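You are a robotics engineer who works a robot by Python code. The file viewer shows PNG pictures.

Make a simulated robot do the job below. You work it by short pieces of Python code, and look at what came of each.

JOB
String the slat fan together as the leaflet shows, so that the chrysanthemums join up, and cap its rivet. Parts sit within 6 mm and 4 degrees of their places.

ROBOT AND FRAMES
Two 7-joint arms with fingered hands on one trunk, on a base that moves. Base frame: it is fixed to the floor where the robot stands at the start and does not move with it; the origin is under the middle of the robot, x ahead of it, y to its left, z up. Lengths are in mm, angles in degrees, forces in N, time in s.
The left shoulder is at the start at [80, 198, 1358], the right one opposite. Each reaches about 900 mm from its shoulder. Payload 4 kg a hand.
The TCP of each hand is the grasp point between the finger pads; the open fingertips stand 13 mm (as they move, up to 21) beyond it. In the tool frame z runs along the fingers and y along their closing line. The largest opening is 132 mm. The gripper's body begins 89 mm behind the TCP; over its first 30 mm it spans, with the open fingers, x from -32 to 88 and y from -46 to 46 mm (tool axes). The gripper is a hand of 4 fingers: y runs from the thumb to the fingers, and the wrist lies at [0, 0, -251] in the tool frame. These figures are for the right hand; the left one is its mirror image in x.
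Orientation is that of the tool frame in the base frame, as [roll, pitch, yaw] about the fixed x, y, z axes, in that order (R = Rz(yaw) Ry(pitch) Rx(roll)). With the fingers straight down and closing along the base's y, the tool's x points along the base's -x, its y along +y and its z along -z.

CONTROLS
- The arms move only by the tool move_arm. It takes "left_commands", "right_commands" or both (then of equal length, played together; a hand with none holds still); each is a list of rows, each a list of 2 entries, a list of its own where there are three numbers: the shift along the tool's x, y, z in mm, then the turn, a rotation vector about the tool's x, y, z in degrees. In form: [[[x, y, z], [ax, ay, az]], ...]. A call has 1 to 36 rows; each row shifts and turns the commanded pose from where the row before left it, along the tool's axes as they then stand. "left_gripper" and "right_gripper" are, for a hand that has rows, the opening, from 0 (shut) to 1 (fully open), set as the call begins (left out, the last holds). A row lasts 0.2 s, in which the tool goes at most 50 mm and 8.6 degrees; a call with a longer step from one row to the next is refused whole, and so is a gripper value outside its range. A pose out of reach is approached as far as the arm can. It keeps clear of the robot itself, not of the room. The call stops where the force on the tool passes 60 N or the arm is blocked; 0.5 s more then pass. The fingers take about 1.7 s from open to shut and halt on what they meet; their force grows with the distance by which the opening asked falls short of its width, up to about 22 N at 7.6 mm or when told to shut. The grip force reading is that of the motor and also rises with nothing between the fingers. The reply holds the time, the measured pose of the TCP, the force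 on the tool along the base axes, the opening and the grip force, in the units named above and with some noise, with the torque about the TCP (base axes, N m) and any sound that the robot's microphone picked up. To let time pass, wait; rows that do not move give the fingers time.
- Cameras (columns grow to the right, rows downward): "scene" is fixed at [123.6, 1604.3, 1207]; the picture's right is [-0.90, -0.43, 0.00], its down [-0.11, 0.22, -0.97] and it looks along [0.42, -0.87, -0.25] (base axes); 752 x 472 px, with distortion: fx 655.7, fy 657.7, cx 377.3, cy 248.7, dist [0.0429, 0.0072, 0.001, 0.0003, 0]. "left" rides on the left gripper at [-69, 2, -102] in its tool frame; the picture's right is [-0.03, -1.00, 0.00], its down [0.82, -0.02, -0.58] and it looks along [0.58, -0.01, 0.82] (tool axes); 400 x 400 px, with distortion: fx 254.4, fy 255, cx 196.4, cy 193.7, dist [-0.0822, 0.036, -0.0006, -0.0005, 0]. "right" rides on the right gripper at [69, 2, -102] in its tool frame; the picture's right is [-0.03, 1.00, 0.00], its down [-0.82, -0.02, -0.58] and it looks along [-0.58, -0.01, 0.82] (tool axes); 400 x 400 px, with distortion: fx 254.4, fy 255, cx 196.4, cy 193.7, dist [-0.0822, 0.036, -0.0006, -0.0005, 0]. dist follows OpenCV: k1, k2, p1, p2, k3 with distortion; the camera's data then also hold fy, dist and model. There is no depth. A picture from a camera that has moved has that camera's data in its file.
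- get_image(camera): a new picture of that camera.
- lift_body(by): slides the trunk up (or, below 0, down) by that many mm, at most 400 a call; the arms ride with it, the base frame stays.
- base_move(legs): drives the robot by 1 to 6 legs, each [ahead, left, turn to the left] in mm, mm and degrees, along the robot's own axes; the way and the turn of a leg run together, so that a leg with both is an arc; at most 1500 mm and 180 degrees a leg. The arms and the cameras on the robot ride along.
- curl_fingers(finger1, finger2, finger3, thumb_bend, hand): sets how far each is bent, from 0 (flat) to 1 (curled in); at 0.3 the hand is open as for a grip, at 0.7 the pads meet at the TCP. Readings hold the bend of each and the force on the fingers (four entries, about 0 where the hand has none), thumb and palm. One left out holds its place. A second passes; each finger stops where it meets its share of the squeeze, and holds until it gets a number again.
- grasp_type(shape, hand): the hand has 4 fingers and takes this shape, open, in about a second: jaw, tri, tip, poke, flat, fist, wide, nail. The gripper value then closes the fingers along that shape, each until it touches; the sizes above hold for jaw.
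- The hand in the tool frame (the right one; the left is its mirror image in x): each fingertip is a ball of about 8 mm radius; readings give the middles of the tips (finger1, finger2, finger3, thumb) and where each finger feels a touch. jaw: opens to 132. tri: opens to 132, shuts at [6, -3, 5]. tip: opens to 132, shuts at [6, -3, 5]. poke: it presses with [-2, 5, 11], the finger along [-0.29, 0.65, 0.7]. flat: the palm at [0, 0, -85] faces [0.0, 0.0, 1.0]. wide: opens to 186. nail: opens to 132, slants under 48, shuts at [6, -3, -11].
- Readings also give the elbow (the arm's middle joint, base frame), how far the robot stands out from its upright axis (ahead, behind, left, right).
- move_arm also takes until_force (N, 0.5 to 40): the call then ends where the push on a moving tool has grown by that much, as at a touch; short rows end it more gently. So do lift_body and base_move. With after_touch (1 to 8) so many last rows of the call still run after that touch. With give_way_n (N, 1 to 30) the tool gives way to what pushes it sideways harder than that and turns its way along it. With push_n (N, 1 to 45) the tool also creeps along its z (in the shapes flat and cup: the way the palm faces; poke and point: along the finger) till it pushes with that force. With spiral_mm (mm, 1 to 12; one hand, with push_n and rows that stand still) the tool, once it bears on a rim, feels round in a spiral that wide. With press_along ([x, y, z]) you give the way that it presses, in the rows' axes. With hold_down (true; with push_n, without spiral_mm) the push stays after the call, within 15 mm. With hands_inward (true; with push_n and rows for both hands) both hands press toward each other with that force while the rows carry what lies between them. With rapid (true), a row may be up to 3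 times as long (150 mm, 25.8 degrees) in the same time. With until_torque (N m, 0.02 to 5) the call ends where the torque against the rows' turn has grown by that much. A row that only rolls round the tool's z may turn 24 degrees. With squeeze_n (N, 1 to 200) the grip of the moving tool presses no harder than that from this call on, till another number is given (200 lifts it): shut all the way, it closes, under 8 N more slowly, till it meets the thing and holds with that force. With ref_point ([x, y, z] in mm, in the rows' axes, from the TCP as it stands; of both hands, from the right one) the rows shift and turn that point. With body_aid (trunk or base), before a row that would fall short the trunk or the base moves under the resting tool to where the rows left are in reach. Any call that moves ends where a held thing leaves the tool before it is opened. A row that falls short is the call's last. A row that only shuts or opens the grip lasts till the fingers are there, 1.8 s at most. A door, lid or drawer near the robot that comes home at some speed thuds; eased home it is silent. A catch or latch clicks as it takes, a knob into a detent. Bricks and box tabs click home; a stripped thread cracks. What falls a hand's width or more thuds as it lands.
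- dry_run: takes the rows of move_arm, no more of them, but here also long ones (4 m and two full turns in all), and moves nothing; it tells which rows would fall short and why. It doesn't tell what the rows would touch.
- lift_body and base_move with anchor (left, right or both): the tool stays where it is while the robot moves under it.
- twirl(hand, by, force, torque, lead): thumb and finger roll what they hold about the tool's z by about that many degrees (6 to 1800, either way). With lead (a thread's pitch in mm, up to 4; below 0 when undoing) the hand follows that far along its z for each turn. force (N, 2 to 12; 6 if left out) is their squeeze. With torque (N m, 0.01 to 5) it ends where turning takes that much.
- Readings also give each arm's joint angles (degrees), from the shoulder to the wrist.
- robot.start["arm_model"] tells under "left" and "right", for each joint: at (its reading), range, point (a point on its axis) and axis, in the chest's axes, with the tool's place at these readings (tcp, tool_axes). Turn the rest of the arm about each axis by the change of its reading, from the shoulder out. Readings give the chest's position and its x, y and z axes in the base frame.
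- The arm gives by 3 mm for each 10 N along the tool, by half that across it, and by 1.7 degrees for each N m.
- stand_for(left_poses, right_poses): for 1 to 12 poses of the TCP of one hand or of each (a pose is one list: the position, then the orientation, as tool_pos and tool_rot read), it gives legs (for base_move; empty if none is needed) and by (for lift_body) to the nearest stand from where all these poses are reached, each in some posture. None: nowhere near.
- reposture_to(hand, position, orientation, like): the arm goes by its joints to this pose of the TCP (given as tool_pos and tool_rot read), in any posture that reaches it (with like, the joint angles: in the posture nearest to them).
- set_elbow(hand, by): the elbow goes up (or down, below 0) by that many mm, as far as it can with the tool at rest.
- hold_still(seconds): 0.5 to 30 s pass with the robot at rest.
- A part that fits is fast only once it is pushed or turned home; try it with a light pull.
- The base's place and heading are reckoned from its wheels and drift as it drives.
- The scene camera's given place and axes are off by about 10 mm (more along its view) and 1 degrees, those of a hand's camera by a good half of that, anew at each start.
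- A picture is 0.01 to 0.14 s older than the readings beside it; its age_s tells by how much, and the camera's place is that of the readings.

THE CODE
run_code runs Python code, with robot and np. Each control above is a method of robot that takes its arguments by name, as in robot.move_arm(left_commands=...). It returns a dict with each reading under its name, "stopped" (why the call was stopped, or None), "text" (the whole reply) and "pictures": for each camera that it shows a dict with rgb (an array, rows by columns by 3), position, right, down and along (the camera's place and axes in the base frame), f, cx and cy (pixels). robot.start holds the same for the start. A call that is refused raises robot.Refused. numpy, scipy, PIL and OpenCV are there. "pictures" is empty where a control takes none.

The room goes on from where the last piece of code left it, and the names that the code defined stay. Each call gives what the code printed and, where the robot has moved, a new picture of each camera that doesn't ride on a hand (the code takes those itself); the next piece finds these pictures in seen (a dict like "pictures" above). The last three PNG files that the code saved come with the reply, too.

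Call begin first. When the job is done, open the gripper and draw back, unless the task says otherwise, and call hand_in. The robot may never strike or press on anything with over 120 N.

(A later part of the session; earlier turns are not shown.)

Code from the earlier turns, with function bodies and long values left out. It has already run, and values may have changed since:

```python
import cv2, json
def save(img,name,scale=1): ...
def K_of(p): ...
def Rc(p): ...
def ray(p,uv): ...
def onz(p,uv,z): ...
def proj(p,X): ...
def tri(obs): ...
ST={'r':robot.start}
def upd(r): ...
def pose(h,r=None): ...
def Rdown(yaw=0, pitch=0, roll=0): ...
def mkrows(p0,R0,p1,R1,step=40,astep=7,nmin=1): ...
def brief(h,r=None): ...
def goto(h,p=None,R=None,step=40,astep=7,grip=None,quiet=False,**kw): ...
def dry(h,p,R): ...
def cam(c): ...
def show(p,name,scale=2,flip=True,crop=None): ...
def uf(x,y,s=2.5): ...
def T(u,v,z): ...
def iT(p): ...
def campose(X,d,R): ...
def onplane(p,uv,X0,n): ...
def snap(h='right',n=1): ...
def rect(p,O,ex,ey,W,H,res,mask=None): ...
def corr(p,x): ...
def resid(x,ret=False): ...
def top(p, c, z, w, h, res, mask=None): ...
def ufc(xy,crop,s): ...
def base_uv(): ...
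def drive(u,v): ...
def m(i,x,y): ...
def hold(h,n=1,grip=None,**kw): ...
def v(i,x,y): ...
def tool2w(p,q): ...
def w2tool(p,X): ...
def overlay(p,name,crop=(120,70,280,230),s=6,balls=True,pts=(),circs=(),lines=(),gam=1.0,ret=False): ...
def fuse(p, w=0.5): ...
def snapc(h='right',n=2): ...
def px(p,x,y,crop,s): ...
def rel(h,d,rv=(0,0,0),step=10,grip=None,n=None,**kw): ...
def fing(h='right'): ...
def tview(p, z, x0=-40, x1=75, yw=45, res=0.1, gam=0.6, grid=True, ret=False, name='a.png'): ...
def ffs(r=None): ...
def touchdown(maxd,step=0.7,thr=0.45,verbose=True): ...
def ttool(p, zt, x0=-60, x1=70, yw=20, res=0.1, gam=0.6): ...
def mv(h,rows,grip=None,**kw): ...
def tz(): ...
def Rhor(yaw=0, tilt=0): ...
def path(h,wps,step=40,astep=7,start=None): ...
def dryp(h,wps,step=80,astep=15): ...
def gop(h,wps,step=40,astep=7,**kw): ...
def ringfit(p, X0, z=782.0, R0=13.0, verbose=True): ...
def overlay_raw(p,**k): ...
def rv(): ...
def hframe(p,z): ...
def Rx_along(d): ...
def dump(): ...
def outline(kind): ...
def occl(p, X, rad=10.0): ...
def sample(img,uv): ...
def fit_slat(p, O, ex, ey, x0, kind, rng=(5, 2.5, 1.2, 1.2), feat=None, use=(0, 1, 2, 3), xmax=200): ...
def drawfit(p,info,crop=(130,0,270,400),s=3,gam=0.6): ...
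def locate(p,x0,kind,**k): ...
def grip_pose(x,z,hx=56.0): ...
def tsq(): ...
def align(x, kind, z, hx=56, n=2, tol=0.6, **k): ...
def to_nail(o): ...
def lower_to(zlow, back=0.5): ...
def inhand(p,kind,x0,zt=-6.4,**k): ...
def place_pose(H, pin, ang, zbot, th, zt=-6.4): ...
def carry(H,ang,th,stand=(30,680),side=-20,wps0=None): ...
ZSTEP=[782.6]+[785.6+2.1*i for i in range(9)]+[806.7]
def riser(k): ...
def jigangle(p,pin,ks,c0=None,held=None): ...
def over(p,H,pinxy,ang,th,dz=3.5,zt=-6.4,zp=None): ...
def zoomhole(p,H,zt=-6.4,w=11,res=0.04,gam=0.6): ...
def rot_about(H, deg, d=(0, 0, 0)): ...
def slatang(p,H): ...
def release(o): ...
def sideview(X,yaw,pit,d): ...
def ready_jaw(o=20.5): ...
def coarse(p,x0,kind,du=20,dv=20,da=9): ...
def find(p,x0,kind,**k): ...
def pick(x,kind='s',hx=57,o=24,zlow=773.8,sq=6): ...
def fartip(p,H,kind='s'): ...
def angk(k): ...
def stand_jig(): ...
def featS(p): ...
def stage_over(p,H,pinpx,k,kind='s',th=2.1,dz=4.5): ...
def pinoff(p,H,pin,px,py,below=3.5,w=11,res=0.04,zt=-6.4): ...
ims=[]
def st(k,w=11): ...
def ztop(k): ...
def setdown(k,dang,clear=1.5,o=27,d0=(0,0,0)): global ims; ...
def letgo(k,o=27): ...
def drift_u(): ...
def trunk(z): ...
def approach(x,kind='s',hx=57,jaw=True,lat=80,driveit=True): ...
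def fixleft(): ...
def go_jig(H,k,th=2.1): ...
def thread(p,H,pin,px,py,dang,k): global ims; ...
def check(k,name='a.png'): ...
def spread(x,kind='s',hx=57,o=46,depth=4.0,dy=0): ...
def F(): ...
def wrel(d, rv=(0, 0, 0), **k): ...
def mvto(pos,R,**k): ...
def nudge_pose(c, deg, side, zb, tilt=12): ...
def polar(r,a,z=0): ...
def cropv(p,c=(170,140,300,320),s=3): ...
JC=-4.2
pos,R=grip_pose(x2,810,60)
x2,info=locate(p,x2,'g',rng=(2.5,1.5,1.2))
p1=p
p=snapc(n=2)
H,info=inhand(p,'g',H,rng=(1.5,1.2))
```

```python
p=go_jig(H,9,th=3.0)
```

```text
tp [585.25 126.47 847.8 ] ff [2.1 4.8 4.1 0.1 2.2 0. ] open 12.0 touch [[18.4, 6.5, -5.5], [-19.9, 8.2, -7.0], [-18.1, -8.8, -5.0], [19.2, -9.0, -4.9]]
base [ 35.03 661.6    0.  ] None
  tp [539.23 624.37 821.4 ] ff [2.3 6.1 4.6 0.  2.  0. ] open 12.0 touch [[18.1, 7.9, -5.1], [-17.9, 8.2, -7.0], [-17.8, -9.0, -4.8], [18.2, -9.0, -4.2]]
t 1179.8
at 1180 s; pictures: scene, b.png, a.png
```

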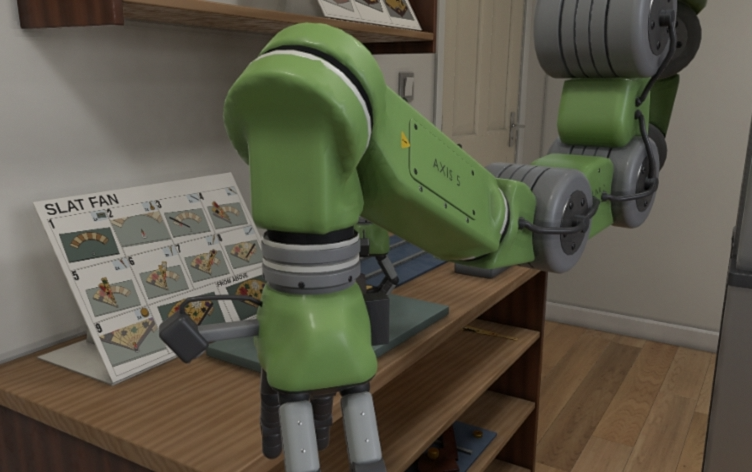

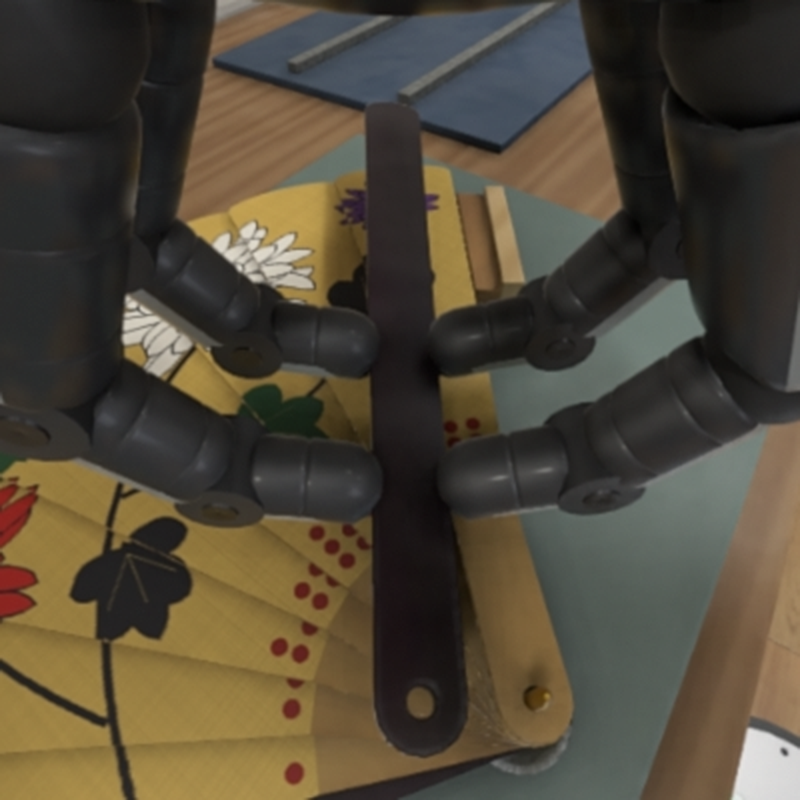

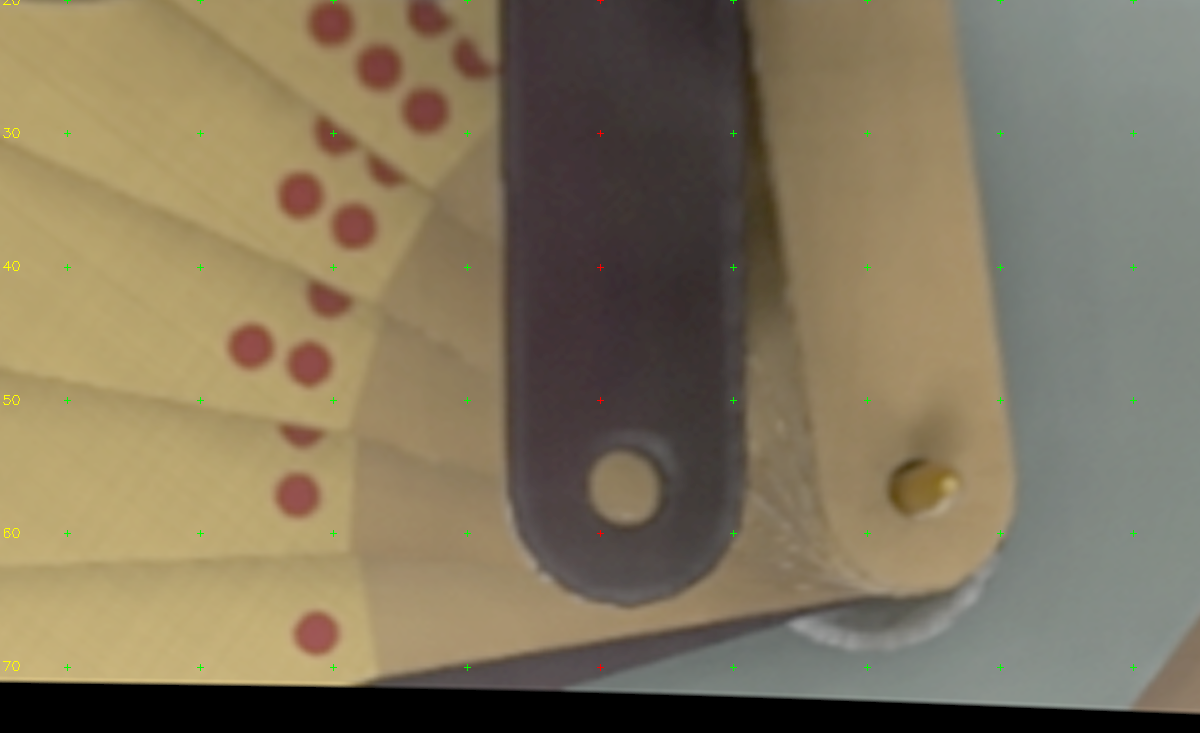

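```python
def featG(p): return -p['rgb'].astype(float)[...,:2].mean(2)
H,info=inhand(p,'g',H,rng=(1.5,1.2),feat=featG(p))
xy=(20+484*0.075,45-947*0.075)
pin=over(p,H,xy,JC-53+0.4,3.0,dz=3.5)
p=snapc(n=2);tsq()
H,info=inhand(p,'g',H,rng=(1.2,1.0),feat=featG(p))
print('slat',round(slatang(p,H),2),'jig',jigangle(p,pin,[10]),'pin in tool',w2tool(p,pin),'t',ST['r']['time'])
save(zoomhole(p,H),'a.png');show(p,'b.png',2.5)
```

```text
in hand [ 58.01  -1.57 179.26] n 99 39 rms 0.09 dw [-0.32  0.24  0.06]
move [ -1.7  -24.33   7.72] [ 0.06 -0.15 -0.12]
  tp [519.86 608.19 813.1 ] ff [2.2 6.3 4.5 0.  1.9 0. ] open 12.3 touch [[18.0, 8.4, -5.5], [-18.1, 8.0, -7.3], [-16.9, -7.6, -5.2], [19.7, -8.6, -4.0]]
in hand [ 58.13  -1.51 179.23] n 102 32 rms 0.16 dw [-0.39  0.27  0.19]
slat -56.84 jig [(10, 17, np.float64(-4.45), np.float64(5.2))] pin in tool [59.2  -1.29 -0.71] t 1182.2
at 1182 s; pictures: scene, a.png, b.png
```

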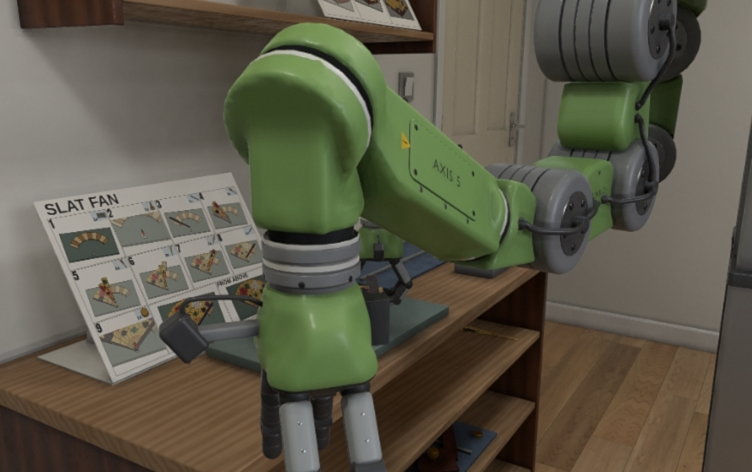

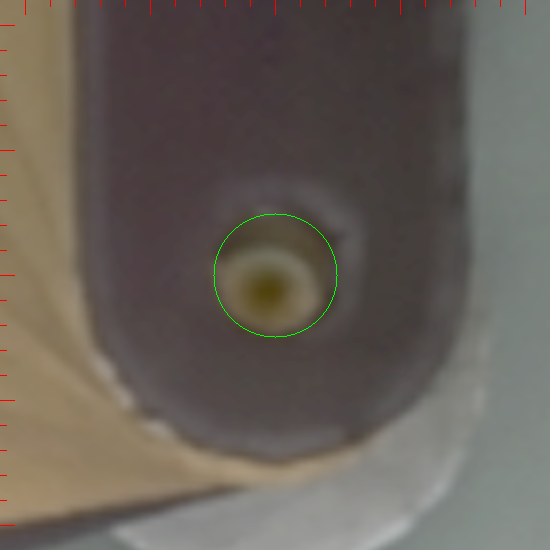

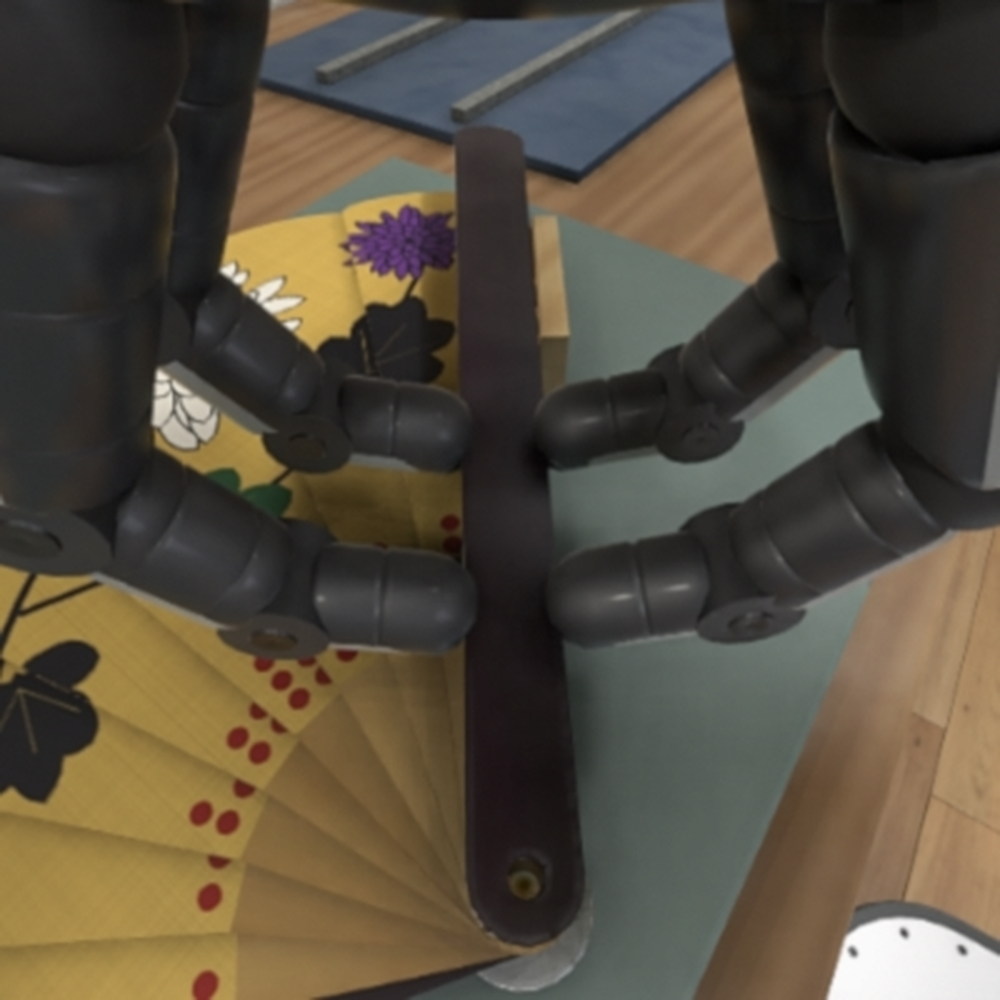

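```python
p=thread(p,H,pin,269,291,0.0,9)
```

```text
pin offset [-0.15  0.02]
  tp [519.76 608.98 806.7 ] ff [2.2 6.3 4.6 0.  2.  0. ] open 12.3 touch [[17.6, 8.5, -6.1], [-18.2, 7.4, -7.0], [-17.0, -8.1, -4.3], [20.0, -7.5, -4.6]]
slat -56.88 jig [(10, 17, -4.5, 6.3)] pin [58.34 -1.72 -6.01] F [0.03, -0.08, -0.02] t 1183.9
  tp [519.37 608.83 805.9 ] ff [2.3 6.3 4.6 0.  1.7 0.1] open 12.3 touch [[17.5, 8.0, -4.8], [-18.6, 8.2, -6.4], [-17.7, -7.9, -5.4], [19.7, -7.8, -3.7]]
slat -56.81 jig [(10, 17, -4.5, 5.8)] pin [59.02 -0.87 -7.85] F [-0.23, -0.34, -0.29] t 1185.4
at 1185 s; pictures: scene, a.png, b.png
```

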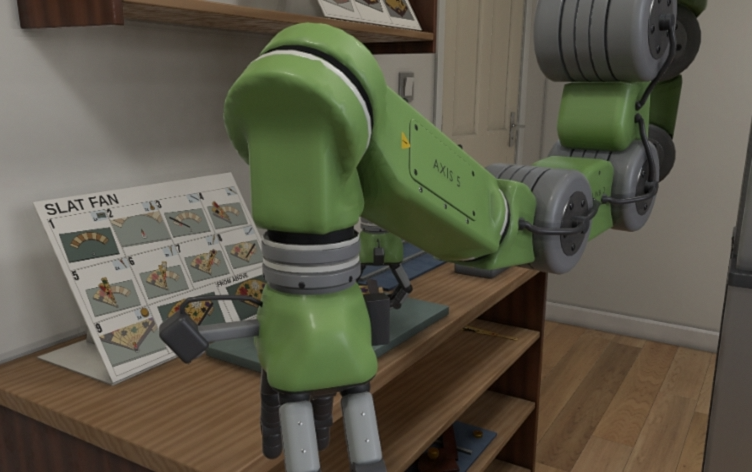

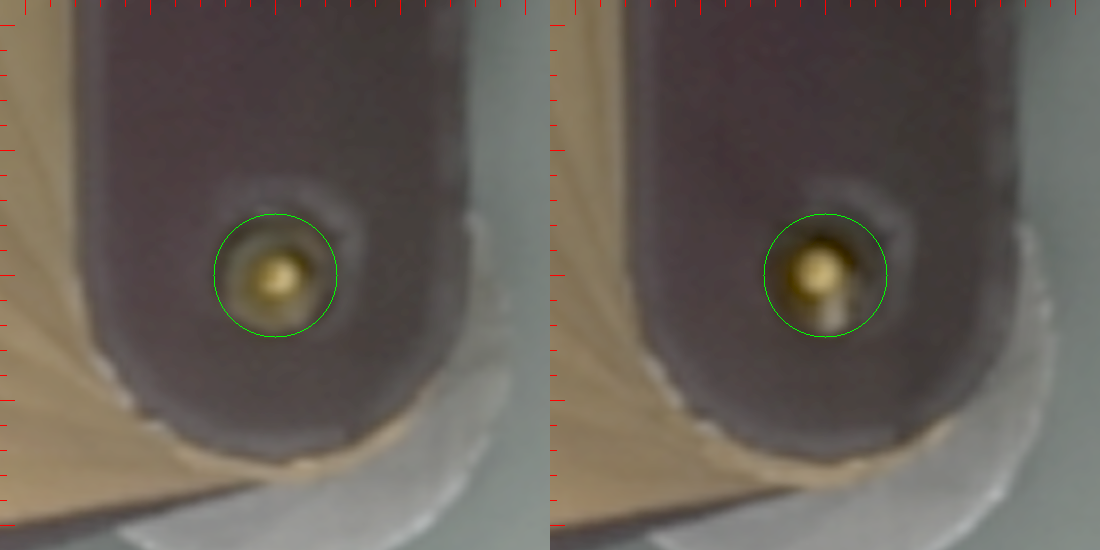

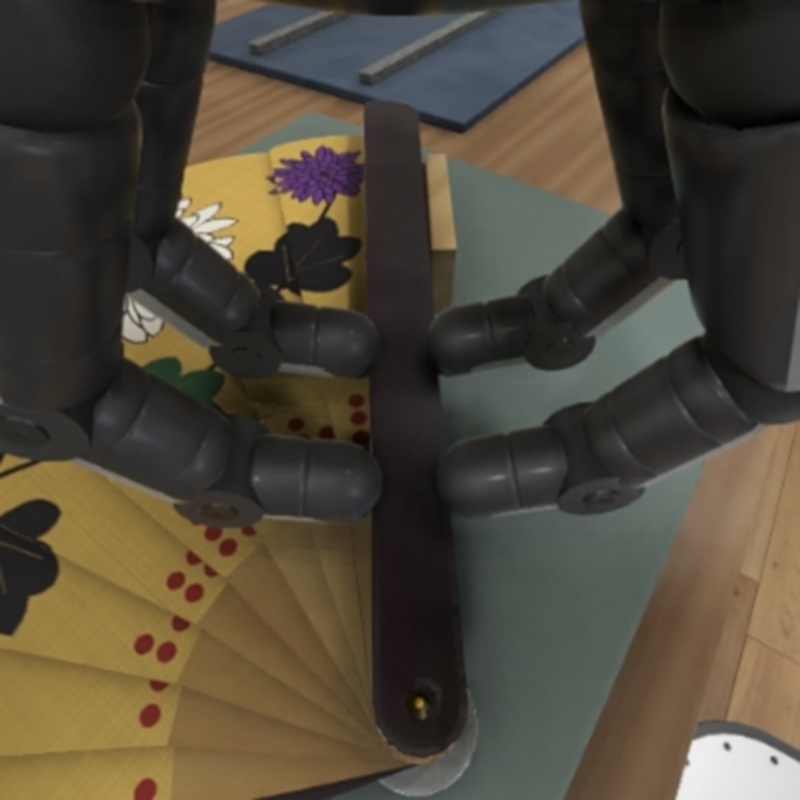

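```python
p=setdown(9,0.0,clear=1.6,d0=(0.2,0,0));save(np.hstack(ims),'a.png');show(p,'b.png',2.5)
```

```text
STOP: stopped in row 5 (right hand): the held thing left the tool; the commanded pose is now the measured one
  tp [519.95 607.39 800.4 ] ff [0. 0. 0. 0. 0. 0.] open 0.1 touch None
slat -56.38 jig [(10, 17, -4.5, 6.2)] pin [ 59.98   0.04 -12.61] F [-0.91, -0.16, 2.0] t 1188.9
at 1189 s; pictures: scene, a.png, b.png
```

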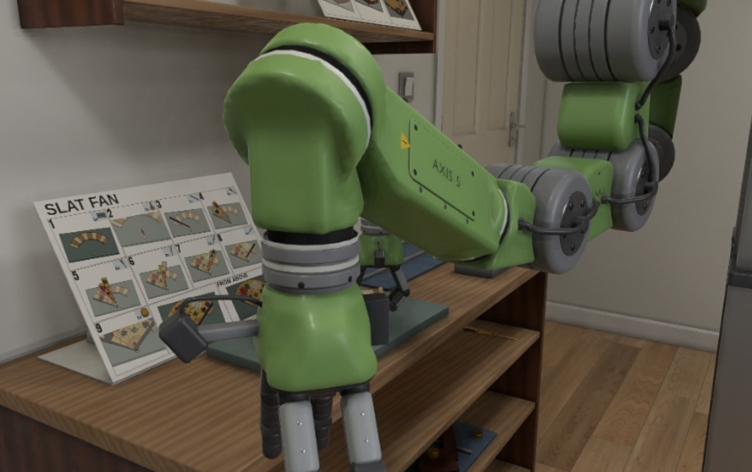

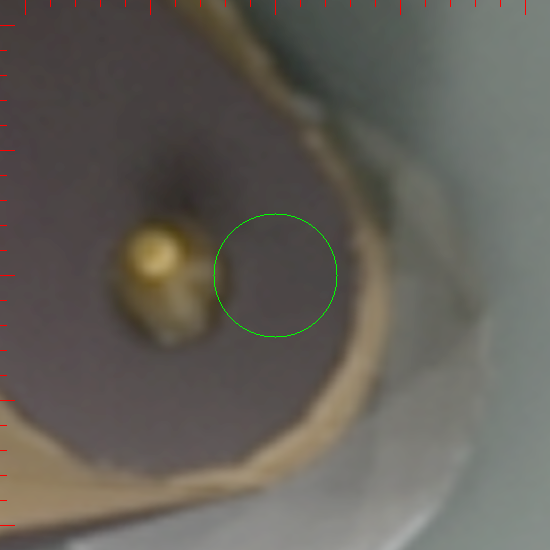

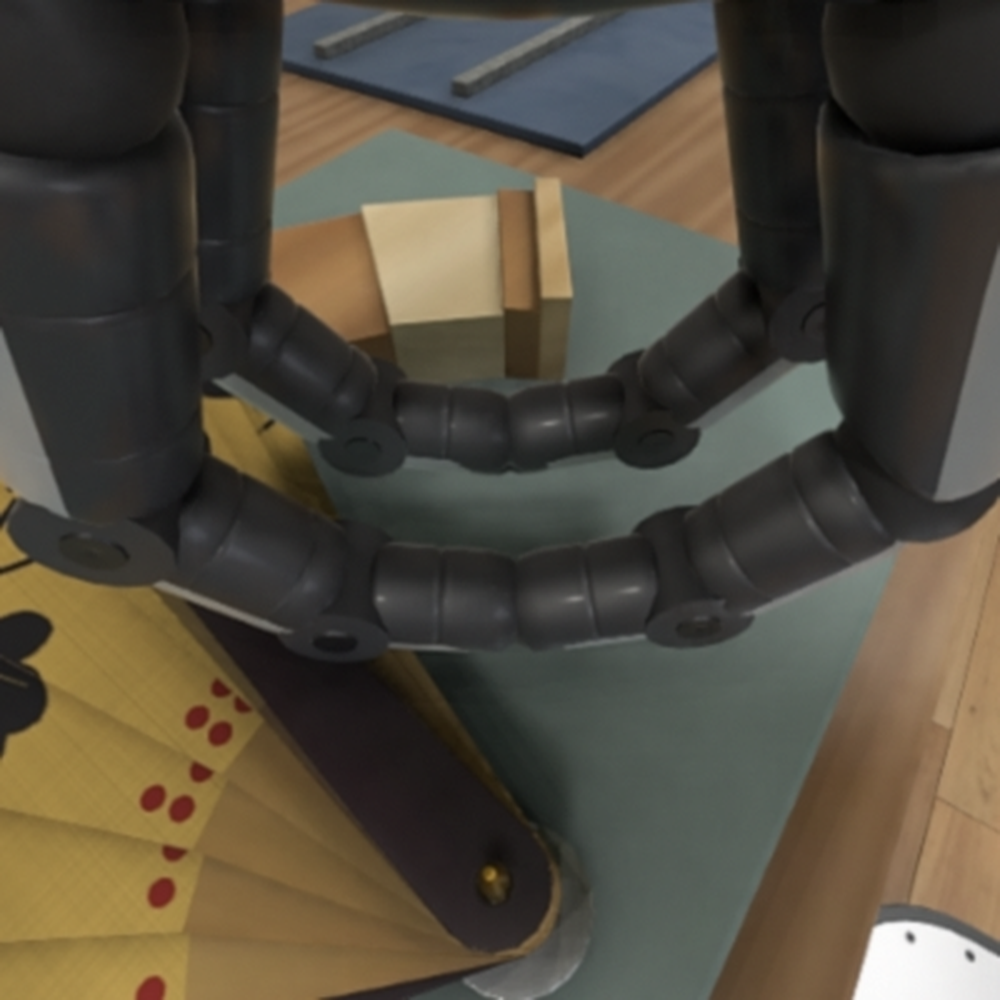

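```python
print(ST['r']['text'][-300:])
rel('right',[0,0,-6],step=2);print(F());rel('right',[0,0,-40],step=8)
hold('right',1,0.8,squeeze_n=6);upd(robot.grasp_type(shape='wide',hand='right'))
c=polar(105,-4,800);R=Rdown(-7-4,-25);pp=campose(c,270,R);print(iT(pp),dry('right',pp,R)[:80])
goto('right',pp,R,step=20,quiet=True);q=snapc(n=4);show(q,'b.png',3)
```

```text
ow: [294.3, 476.5, 974.8]
trunk travel left (down, up): [-673.0, 167.0]
robot x, y, heading: [115.4, 652.5, -6.9]
stands out: [550.0, 275.0, 699.0, 282.0]
chest position: [116.6, 655.7, 1263.5]
chest axes: [[0.9931, -0.1175, -0.0015], [0.1175, 0.9931, -0.0015], [0.0016, 0.0013, 1.0]]
stops so far: 1
  STOP: stopped in row 1 (right hand): the held thing left the tool; the commanded pose is now the measured one
[ 0.29  0.15 -0.1 ]
[463.21 660.7  870.44] every row is in reach
right fingertips at the last pose, as now bent (base frame
at 1197 s; pictures: scene, b.png
```

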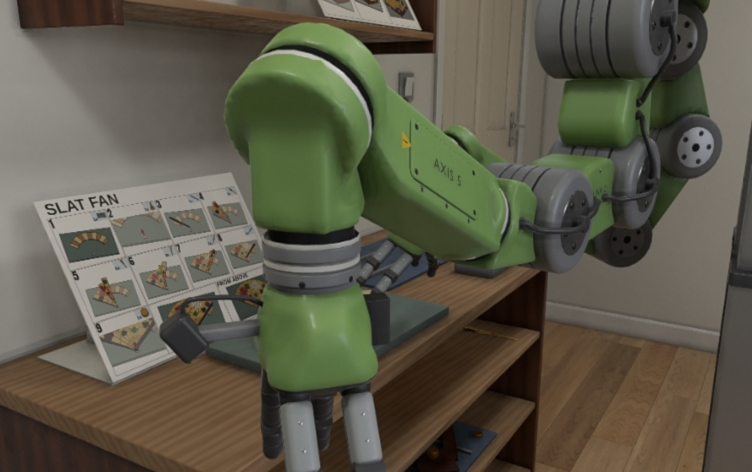

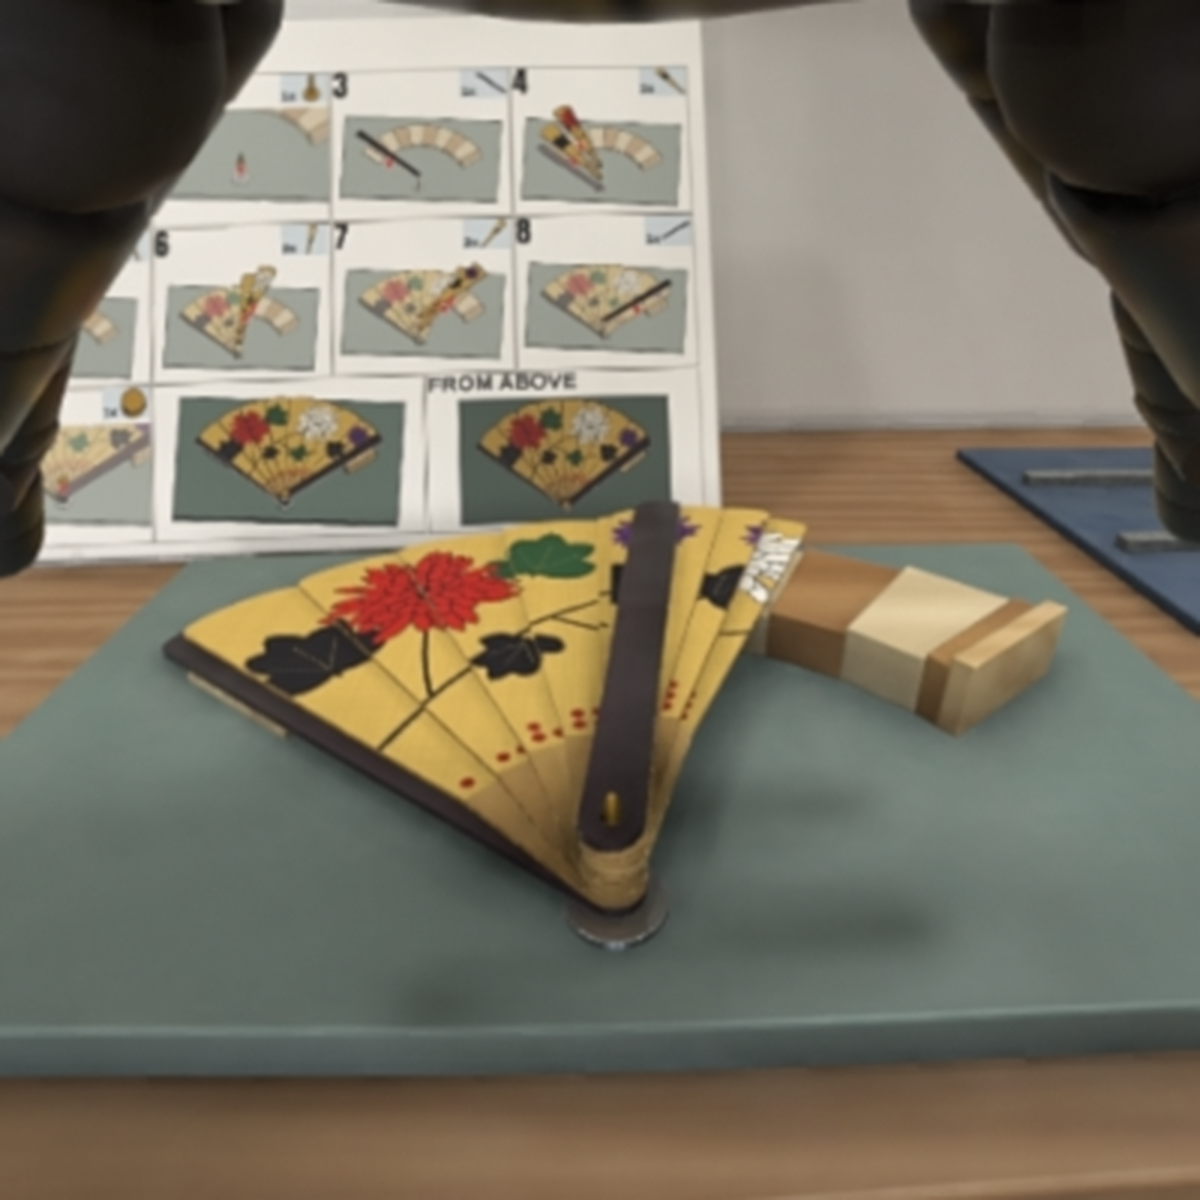

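```python
print(ZSTEP,[riser(k)[0] for k in range(1,11)])
c=polar(110,-14,802);R=Rdown(-7-14,12);pp=campose(c,230,R);print(iT(pp),dry('right',pp,R)[:80])
goto('right',pp+[0,0,0],R,step=20,quiet=True);q=snapc(n=5);show(q,'b.png',3)
def fanview(q,z=800,res=0.25,name='a.png',u0=-25,u1=225,v0=-200,v1=190,ctr=None):
    ctr=pin if ctr is None else ctr
    o=np.r_[ctr[:2],z]+T(u1,v1,0)
    im=rect(q,o,-T(0,1,0),-T(1,0,0),int((v1-v0)/res),int((u1-u0)/res),res)
    im=np.ascontiguousarray((255*(im/255.)**0.85).astype(np.uint8))
    def px(r,a): return (int(round((v1-r*np.sin(np.radians(a)))/res)),int(round((u1-r*np.cos(np.radians(a)))/res)))
    for a in range(-70,61,5):
        cv2.line(im,px(213,a),px(219 if a%10 else 223,a),(255,0,0),1)
        if a%10==0: cv2.putText(im,str(a),px(226,a),0,0.4,(255,255,255),1)
    cv2.drawMarker(im,px(0,0),(255,0,0),cv2.MARKER_CROSS,9,1)
    save(im,name)
fanview(q,802)
```

```text
[782.6, 785.6, 787.7, 789.8000000000001, 791.9, 794.0, 796.1, 798.2, 800.3000000000001, 802.4, 806.7] [53, 45.5, 32.5, 19.5, 6.5, -6.5, -19.5, -32.5, -45.5, -53]
[550.49 642.74 899.1 ] every row is in reach
right fingertips at the last pose, as now bent (base frame
at 1199 s; pictures: scene, b.png, a.png
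```

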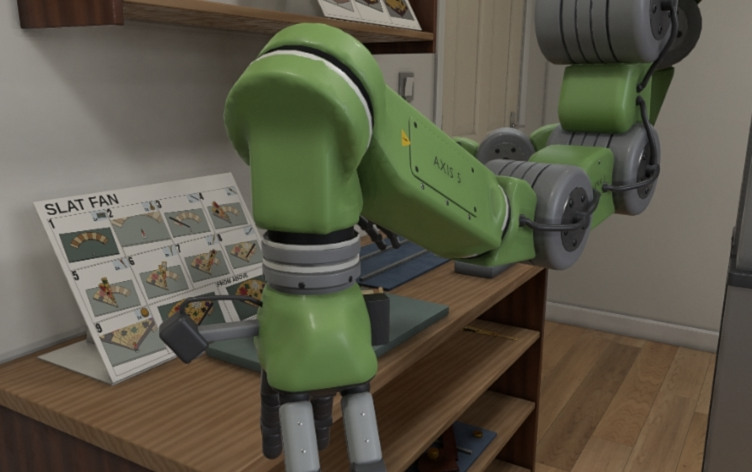

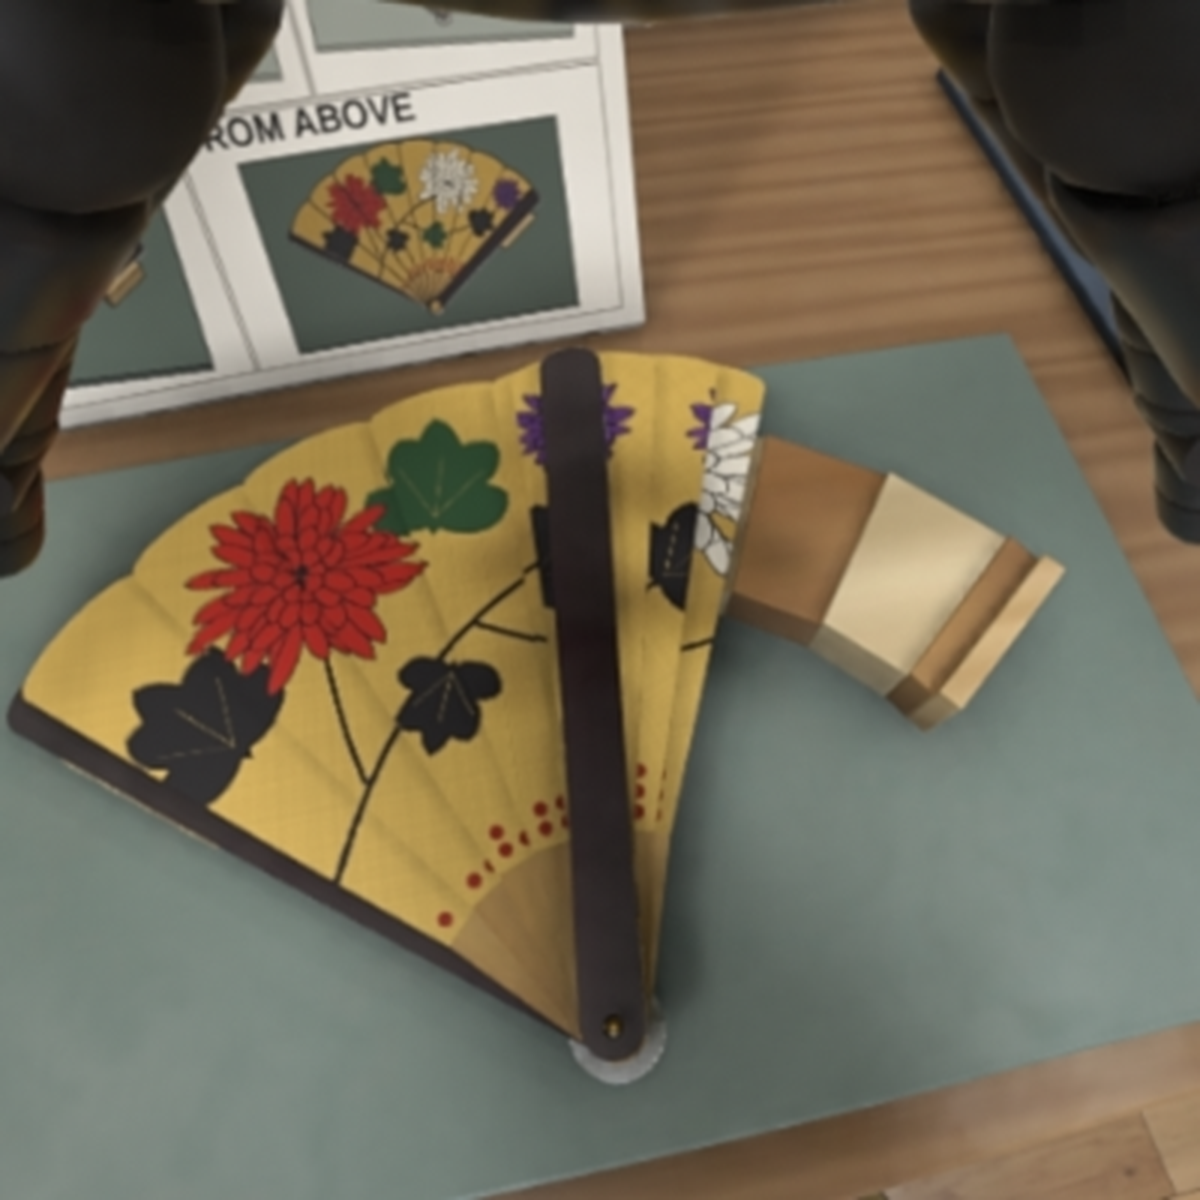

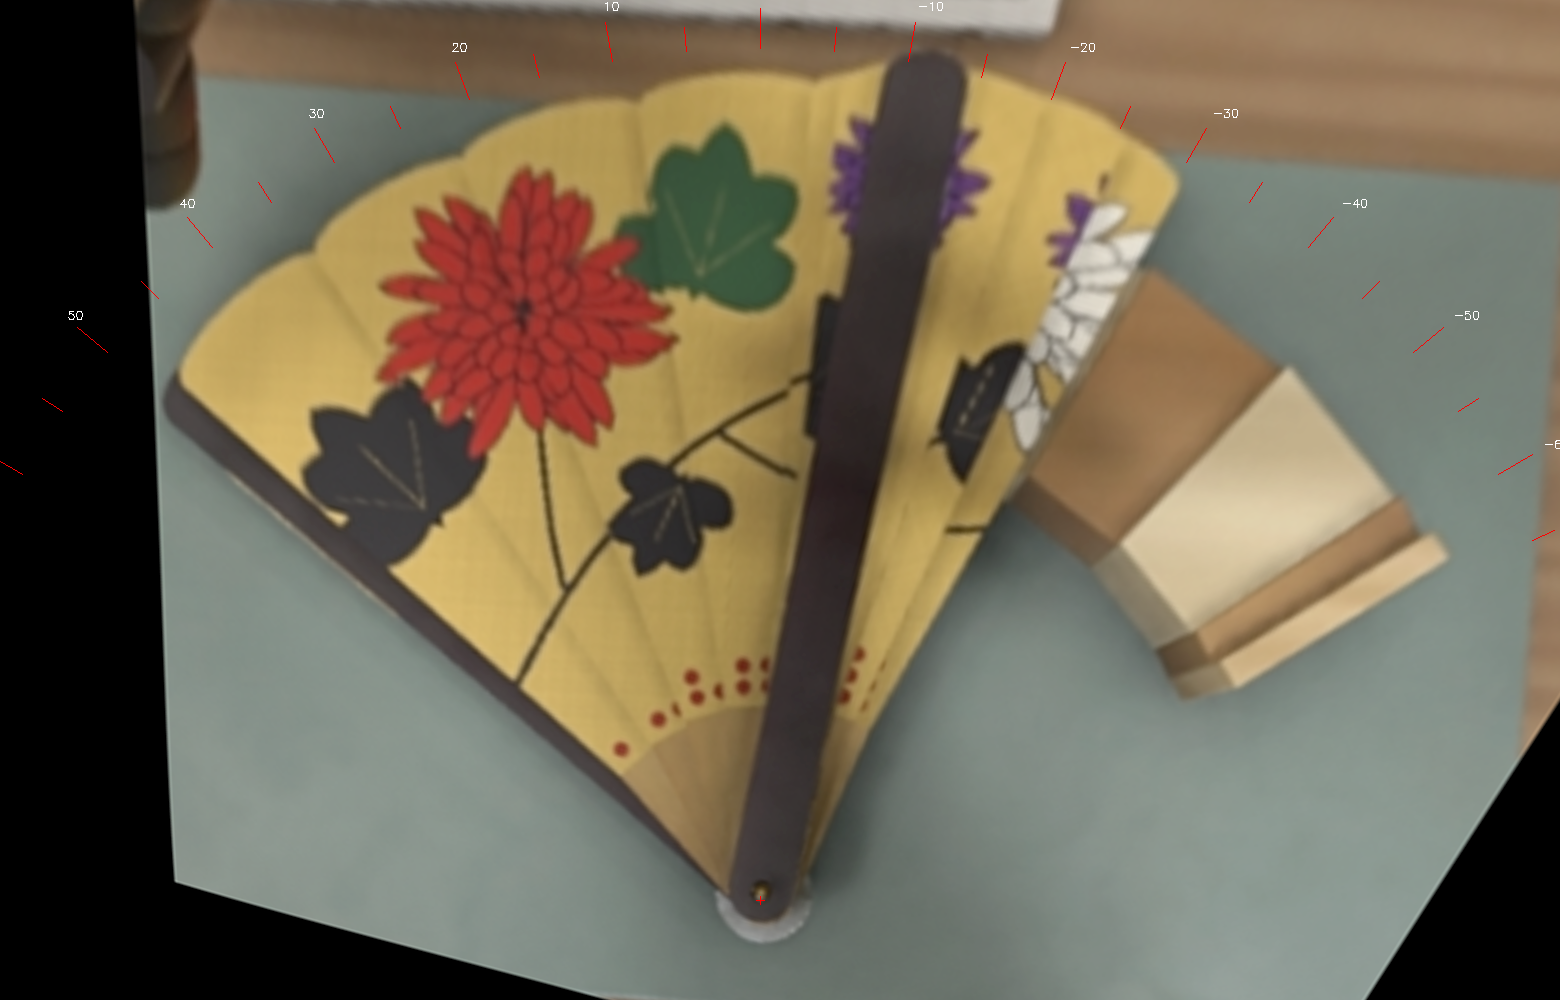

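```python
def hw(s): return 8+(s-48)*0.1135
def edge_pose(a,d,zb,s=160,tilt=14,h=None,ea=6.5):
    e=T(np.cos(np.radians(a)),np.sin(np.radians(a)),0);n=T(-np.sin(np.radians(a)),np.cos(np.radians(a)),0)
    c=pin+s*e+((hw(s) if h is None else h)+d)*n
    return nudge_pose(c,a+ea,+1,zb,tilt)
ready_jaw(40)
pos,R=edge_pose(-13.1,11,808)
for a in (-13,-25,-37,-50): print(a,dry('right',*edge_pose(a,6,799))[:40])
mvto(pos+[0,0,30],R,step=20);mvto(pos,R,step=8)
p=snapc(n=3);tips=np.array(ST['r']['right_fingertips']);print([iT(tool2w(p,t)).round(1) for t in tips],ST['r']['right_opening'])
show(p,'b.png',2.5)
```

```text
-13 every row is in reach
right fingertips a
-25 every row is in reach
right fingertips a
-37 every row is in reach
right fingertips a
-50 every row is in reach
right fingertips a
[array([629.6, 654.2, 816.5]), array([666.2, 650. , 816.2]), array([659.1, 595. , 830.5]), array([622.9, 599. , 830.4])] 39.8
at 1209 s; pictures: scene, b.png
```

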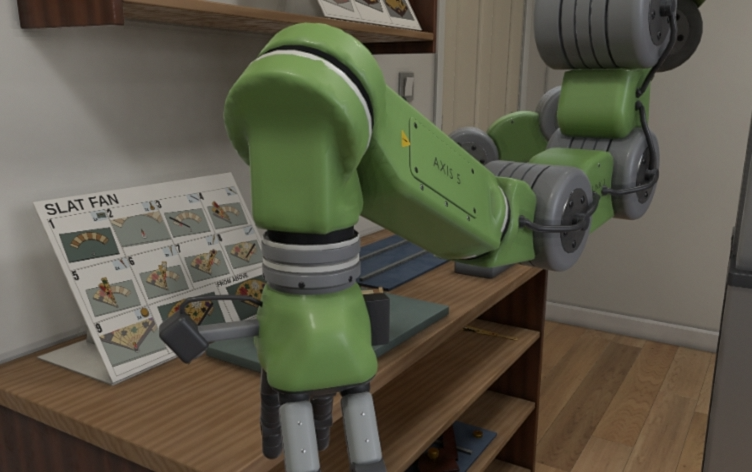

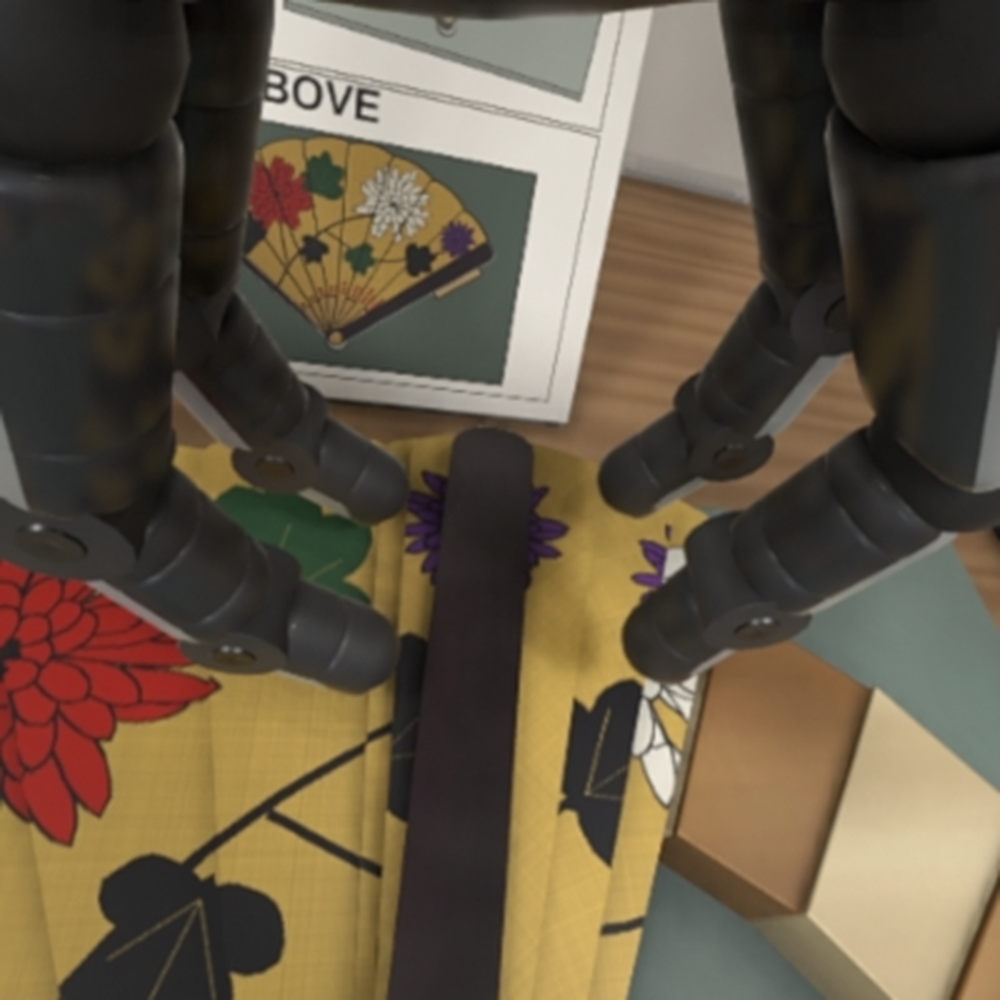

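```python
def ballinfo(p):
    tips=np.array(ST['r']['right_fingertips']);o=ST['r']['right_opening']/2+8-0.3
    out=[]
    for x in (18,-18):
        w=tool2w(p,[x,o,5]);d=iT(w)-iT(pin);out.append((round(np.hypot(d[0],d[1]),1),round(np.degrees(np.arctan2(d[1],d[0])),2),round(w[2]-8,1)))
    return [tuple(map(float,t)) for t in out]
def swing(deg,dz=0,n=None,**k):
    pp=snapc(n=1);n=n or max(1,int(np.ceil(abs(deg)/0.7)))
    rv=pp['tR'].inv().apply([0,0,deg/n]);d=pp['tR'].inv().apply([0,0,dz/n])
    ref=w2tool(pp,np.r_[pin[:2],pp['tp'][2]])
    return mv('right',[[d.tolist(),rv.tolist()]]*n,ref_point=ref.tolist(),**k)
def rep(L=None,c=(130,130,330,400),s=2):
    f=F();p=snapc(n=2);print('F',f,'ff',ffs()[:2],ballinfo(p))
    if L is not None: L.append(cropv(p,c,s))
    return p,f
wrel((0,0,-6),step=3);p,f=rep()
wrel((0,0,800.0-np.mean([b[2] for b in ballinfo(p)])),step=1);L=[];p,f=rep(L)
for i in range(3):
    swing(-2.0);p,f=rep(L)
    if np.abs(f).max()>2: break
save(np.hstack(L),'a.png')
```

```text
F [-0.11 -0.08  0.46] ff [0. 0.] [(144.5, -1.73, 803.2), (180.4, -2.7, 803.2)]
F [-0.11  0.03  0.16] ff [0.  0.1] [(144.7, -1.43, 799.4), (180.6, -2.45, 799.4)]
F [-0.41 -0.05 -0.18] ff [0.1 0. ] [(145.0, -3.82, 797.9), (180.9, -4.75, 797.8)]
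F [-0.13  0.41  0.18] ff [0. 0.] [(145.2, -5.92, 799.2), (181.1, -6.84, 799.2)]
F [ 0.22 -0.06 -0.09] ff [0.2 0.1] [(145.7, -7.48, 799.2), (181.6, -8.5, 799.2)]
at 1222 s; pictures: scene, a.png
```

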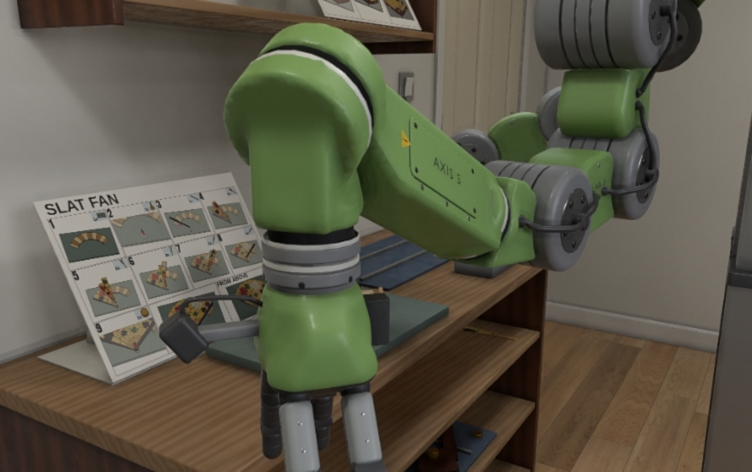

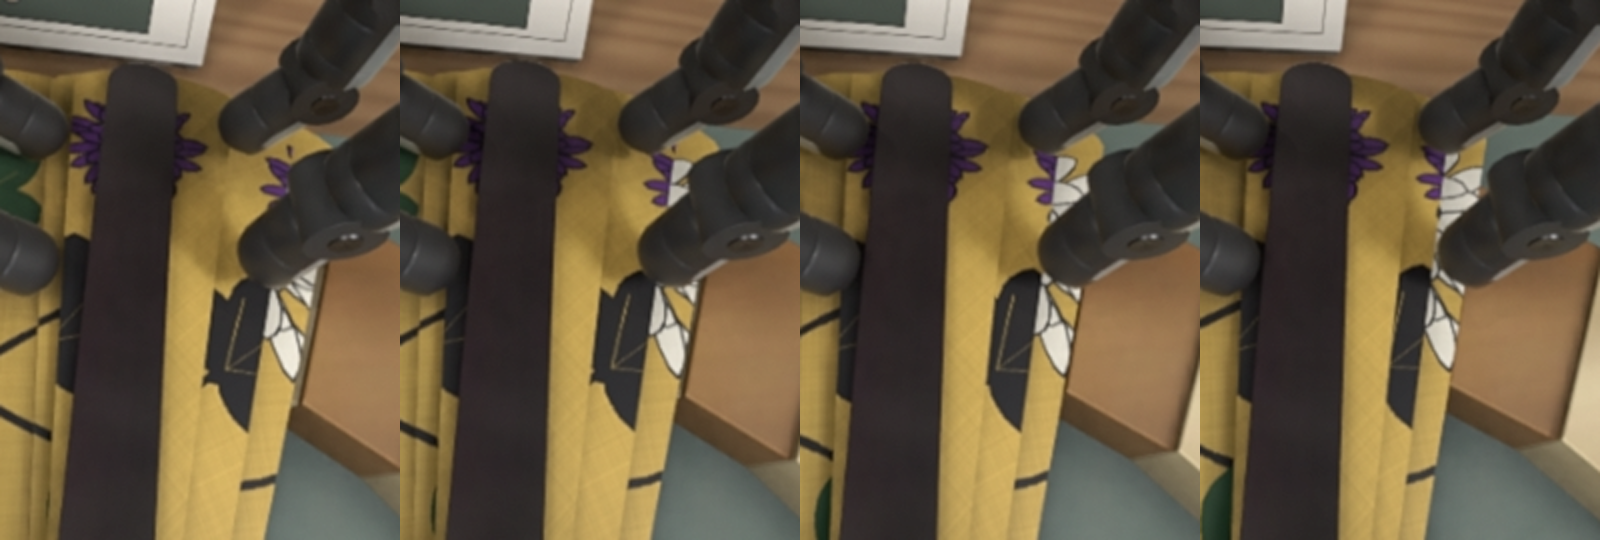

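```python
L=[];zt_=799.9
for i in range(5):
    dz=np.clip(zt_-np.mean([b[2] for b in ballinfo(p)]),-0.6,0.6)*0.7
    swing(-2.0,dz);p,f=rep(L)
    if np.abs(f).max()>1.5: break
save(np.hstack(L),'a.png');show(p,'b.png',2.5)
```

```text
F [ 0.01 -0.22  0.41] ff [0.  0.1] [(143.8, -9.84, 799.3), (179.7, -10.81, 799.2)]
F [0.18 0.29 0.22] ff [0.1 0. ] [(144.3, -11.5, 799.9), (180.2, -12.48, 800.0)]
F [0.02 0.27 0.08] ff [0.1 0. ] [(143.8, -13.87, 799.4), (179.7, -14.78, 799.5)]
F [0.29 0.66 1.13] ff [0.1 0.9] [(145.2, -15.65, 799.9), (181.1, -16.6, 799.9)]
F [0.2  0.36 0.27] ff [0.1 0.1] [(144.7, -17.79, 800.4), (180.6, -18.78, 800.2)]
at 1234 s; pictures: scene, a.png, b.png
```

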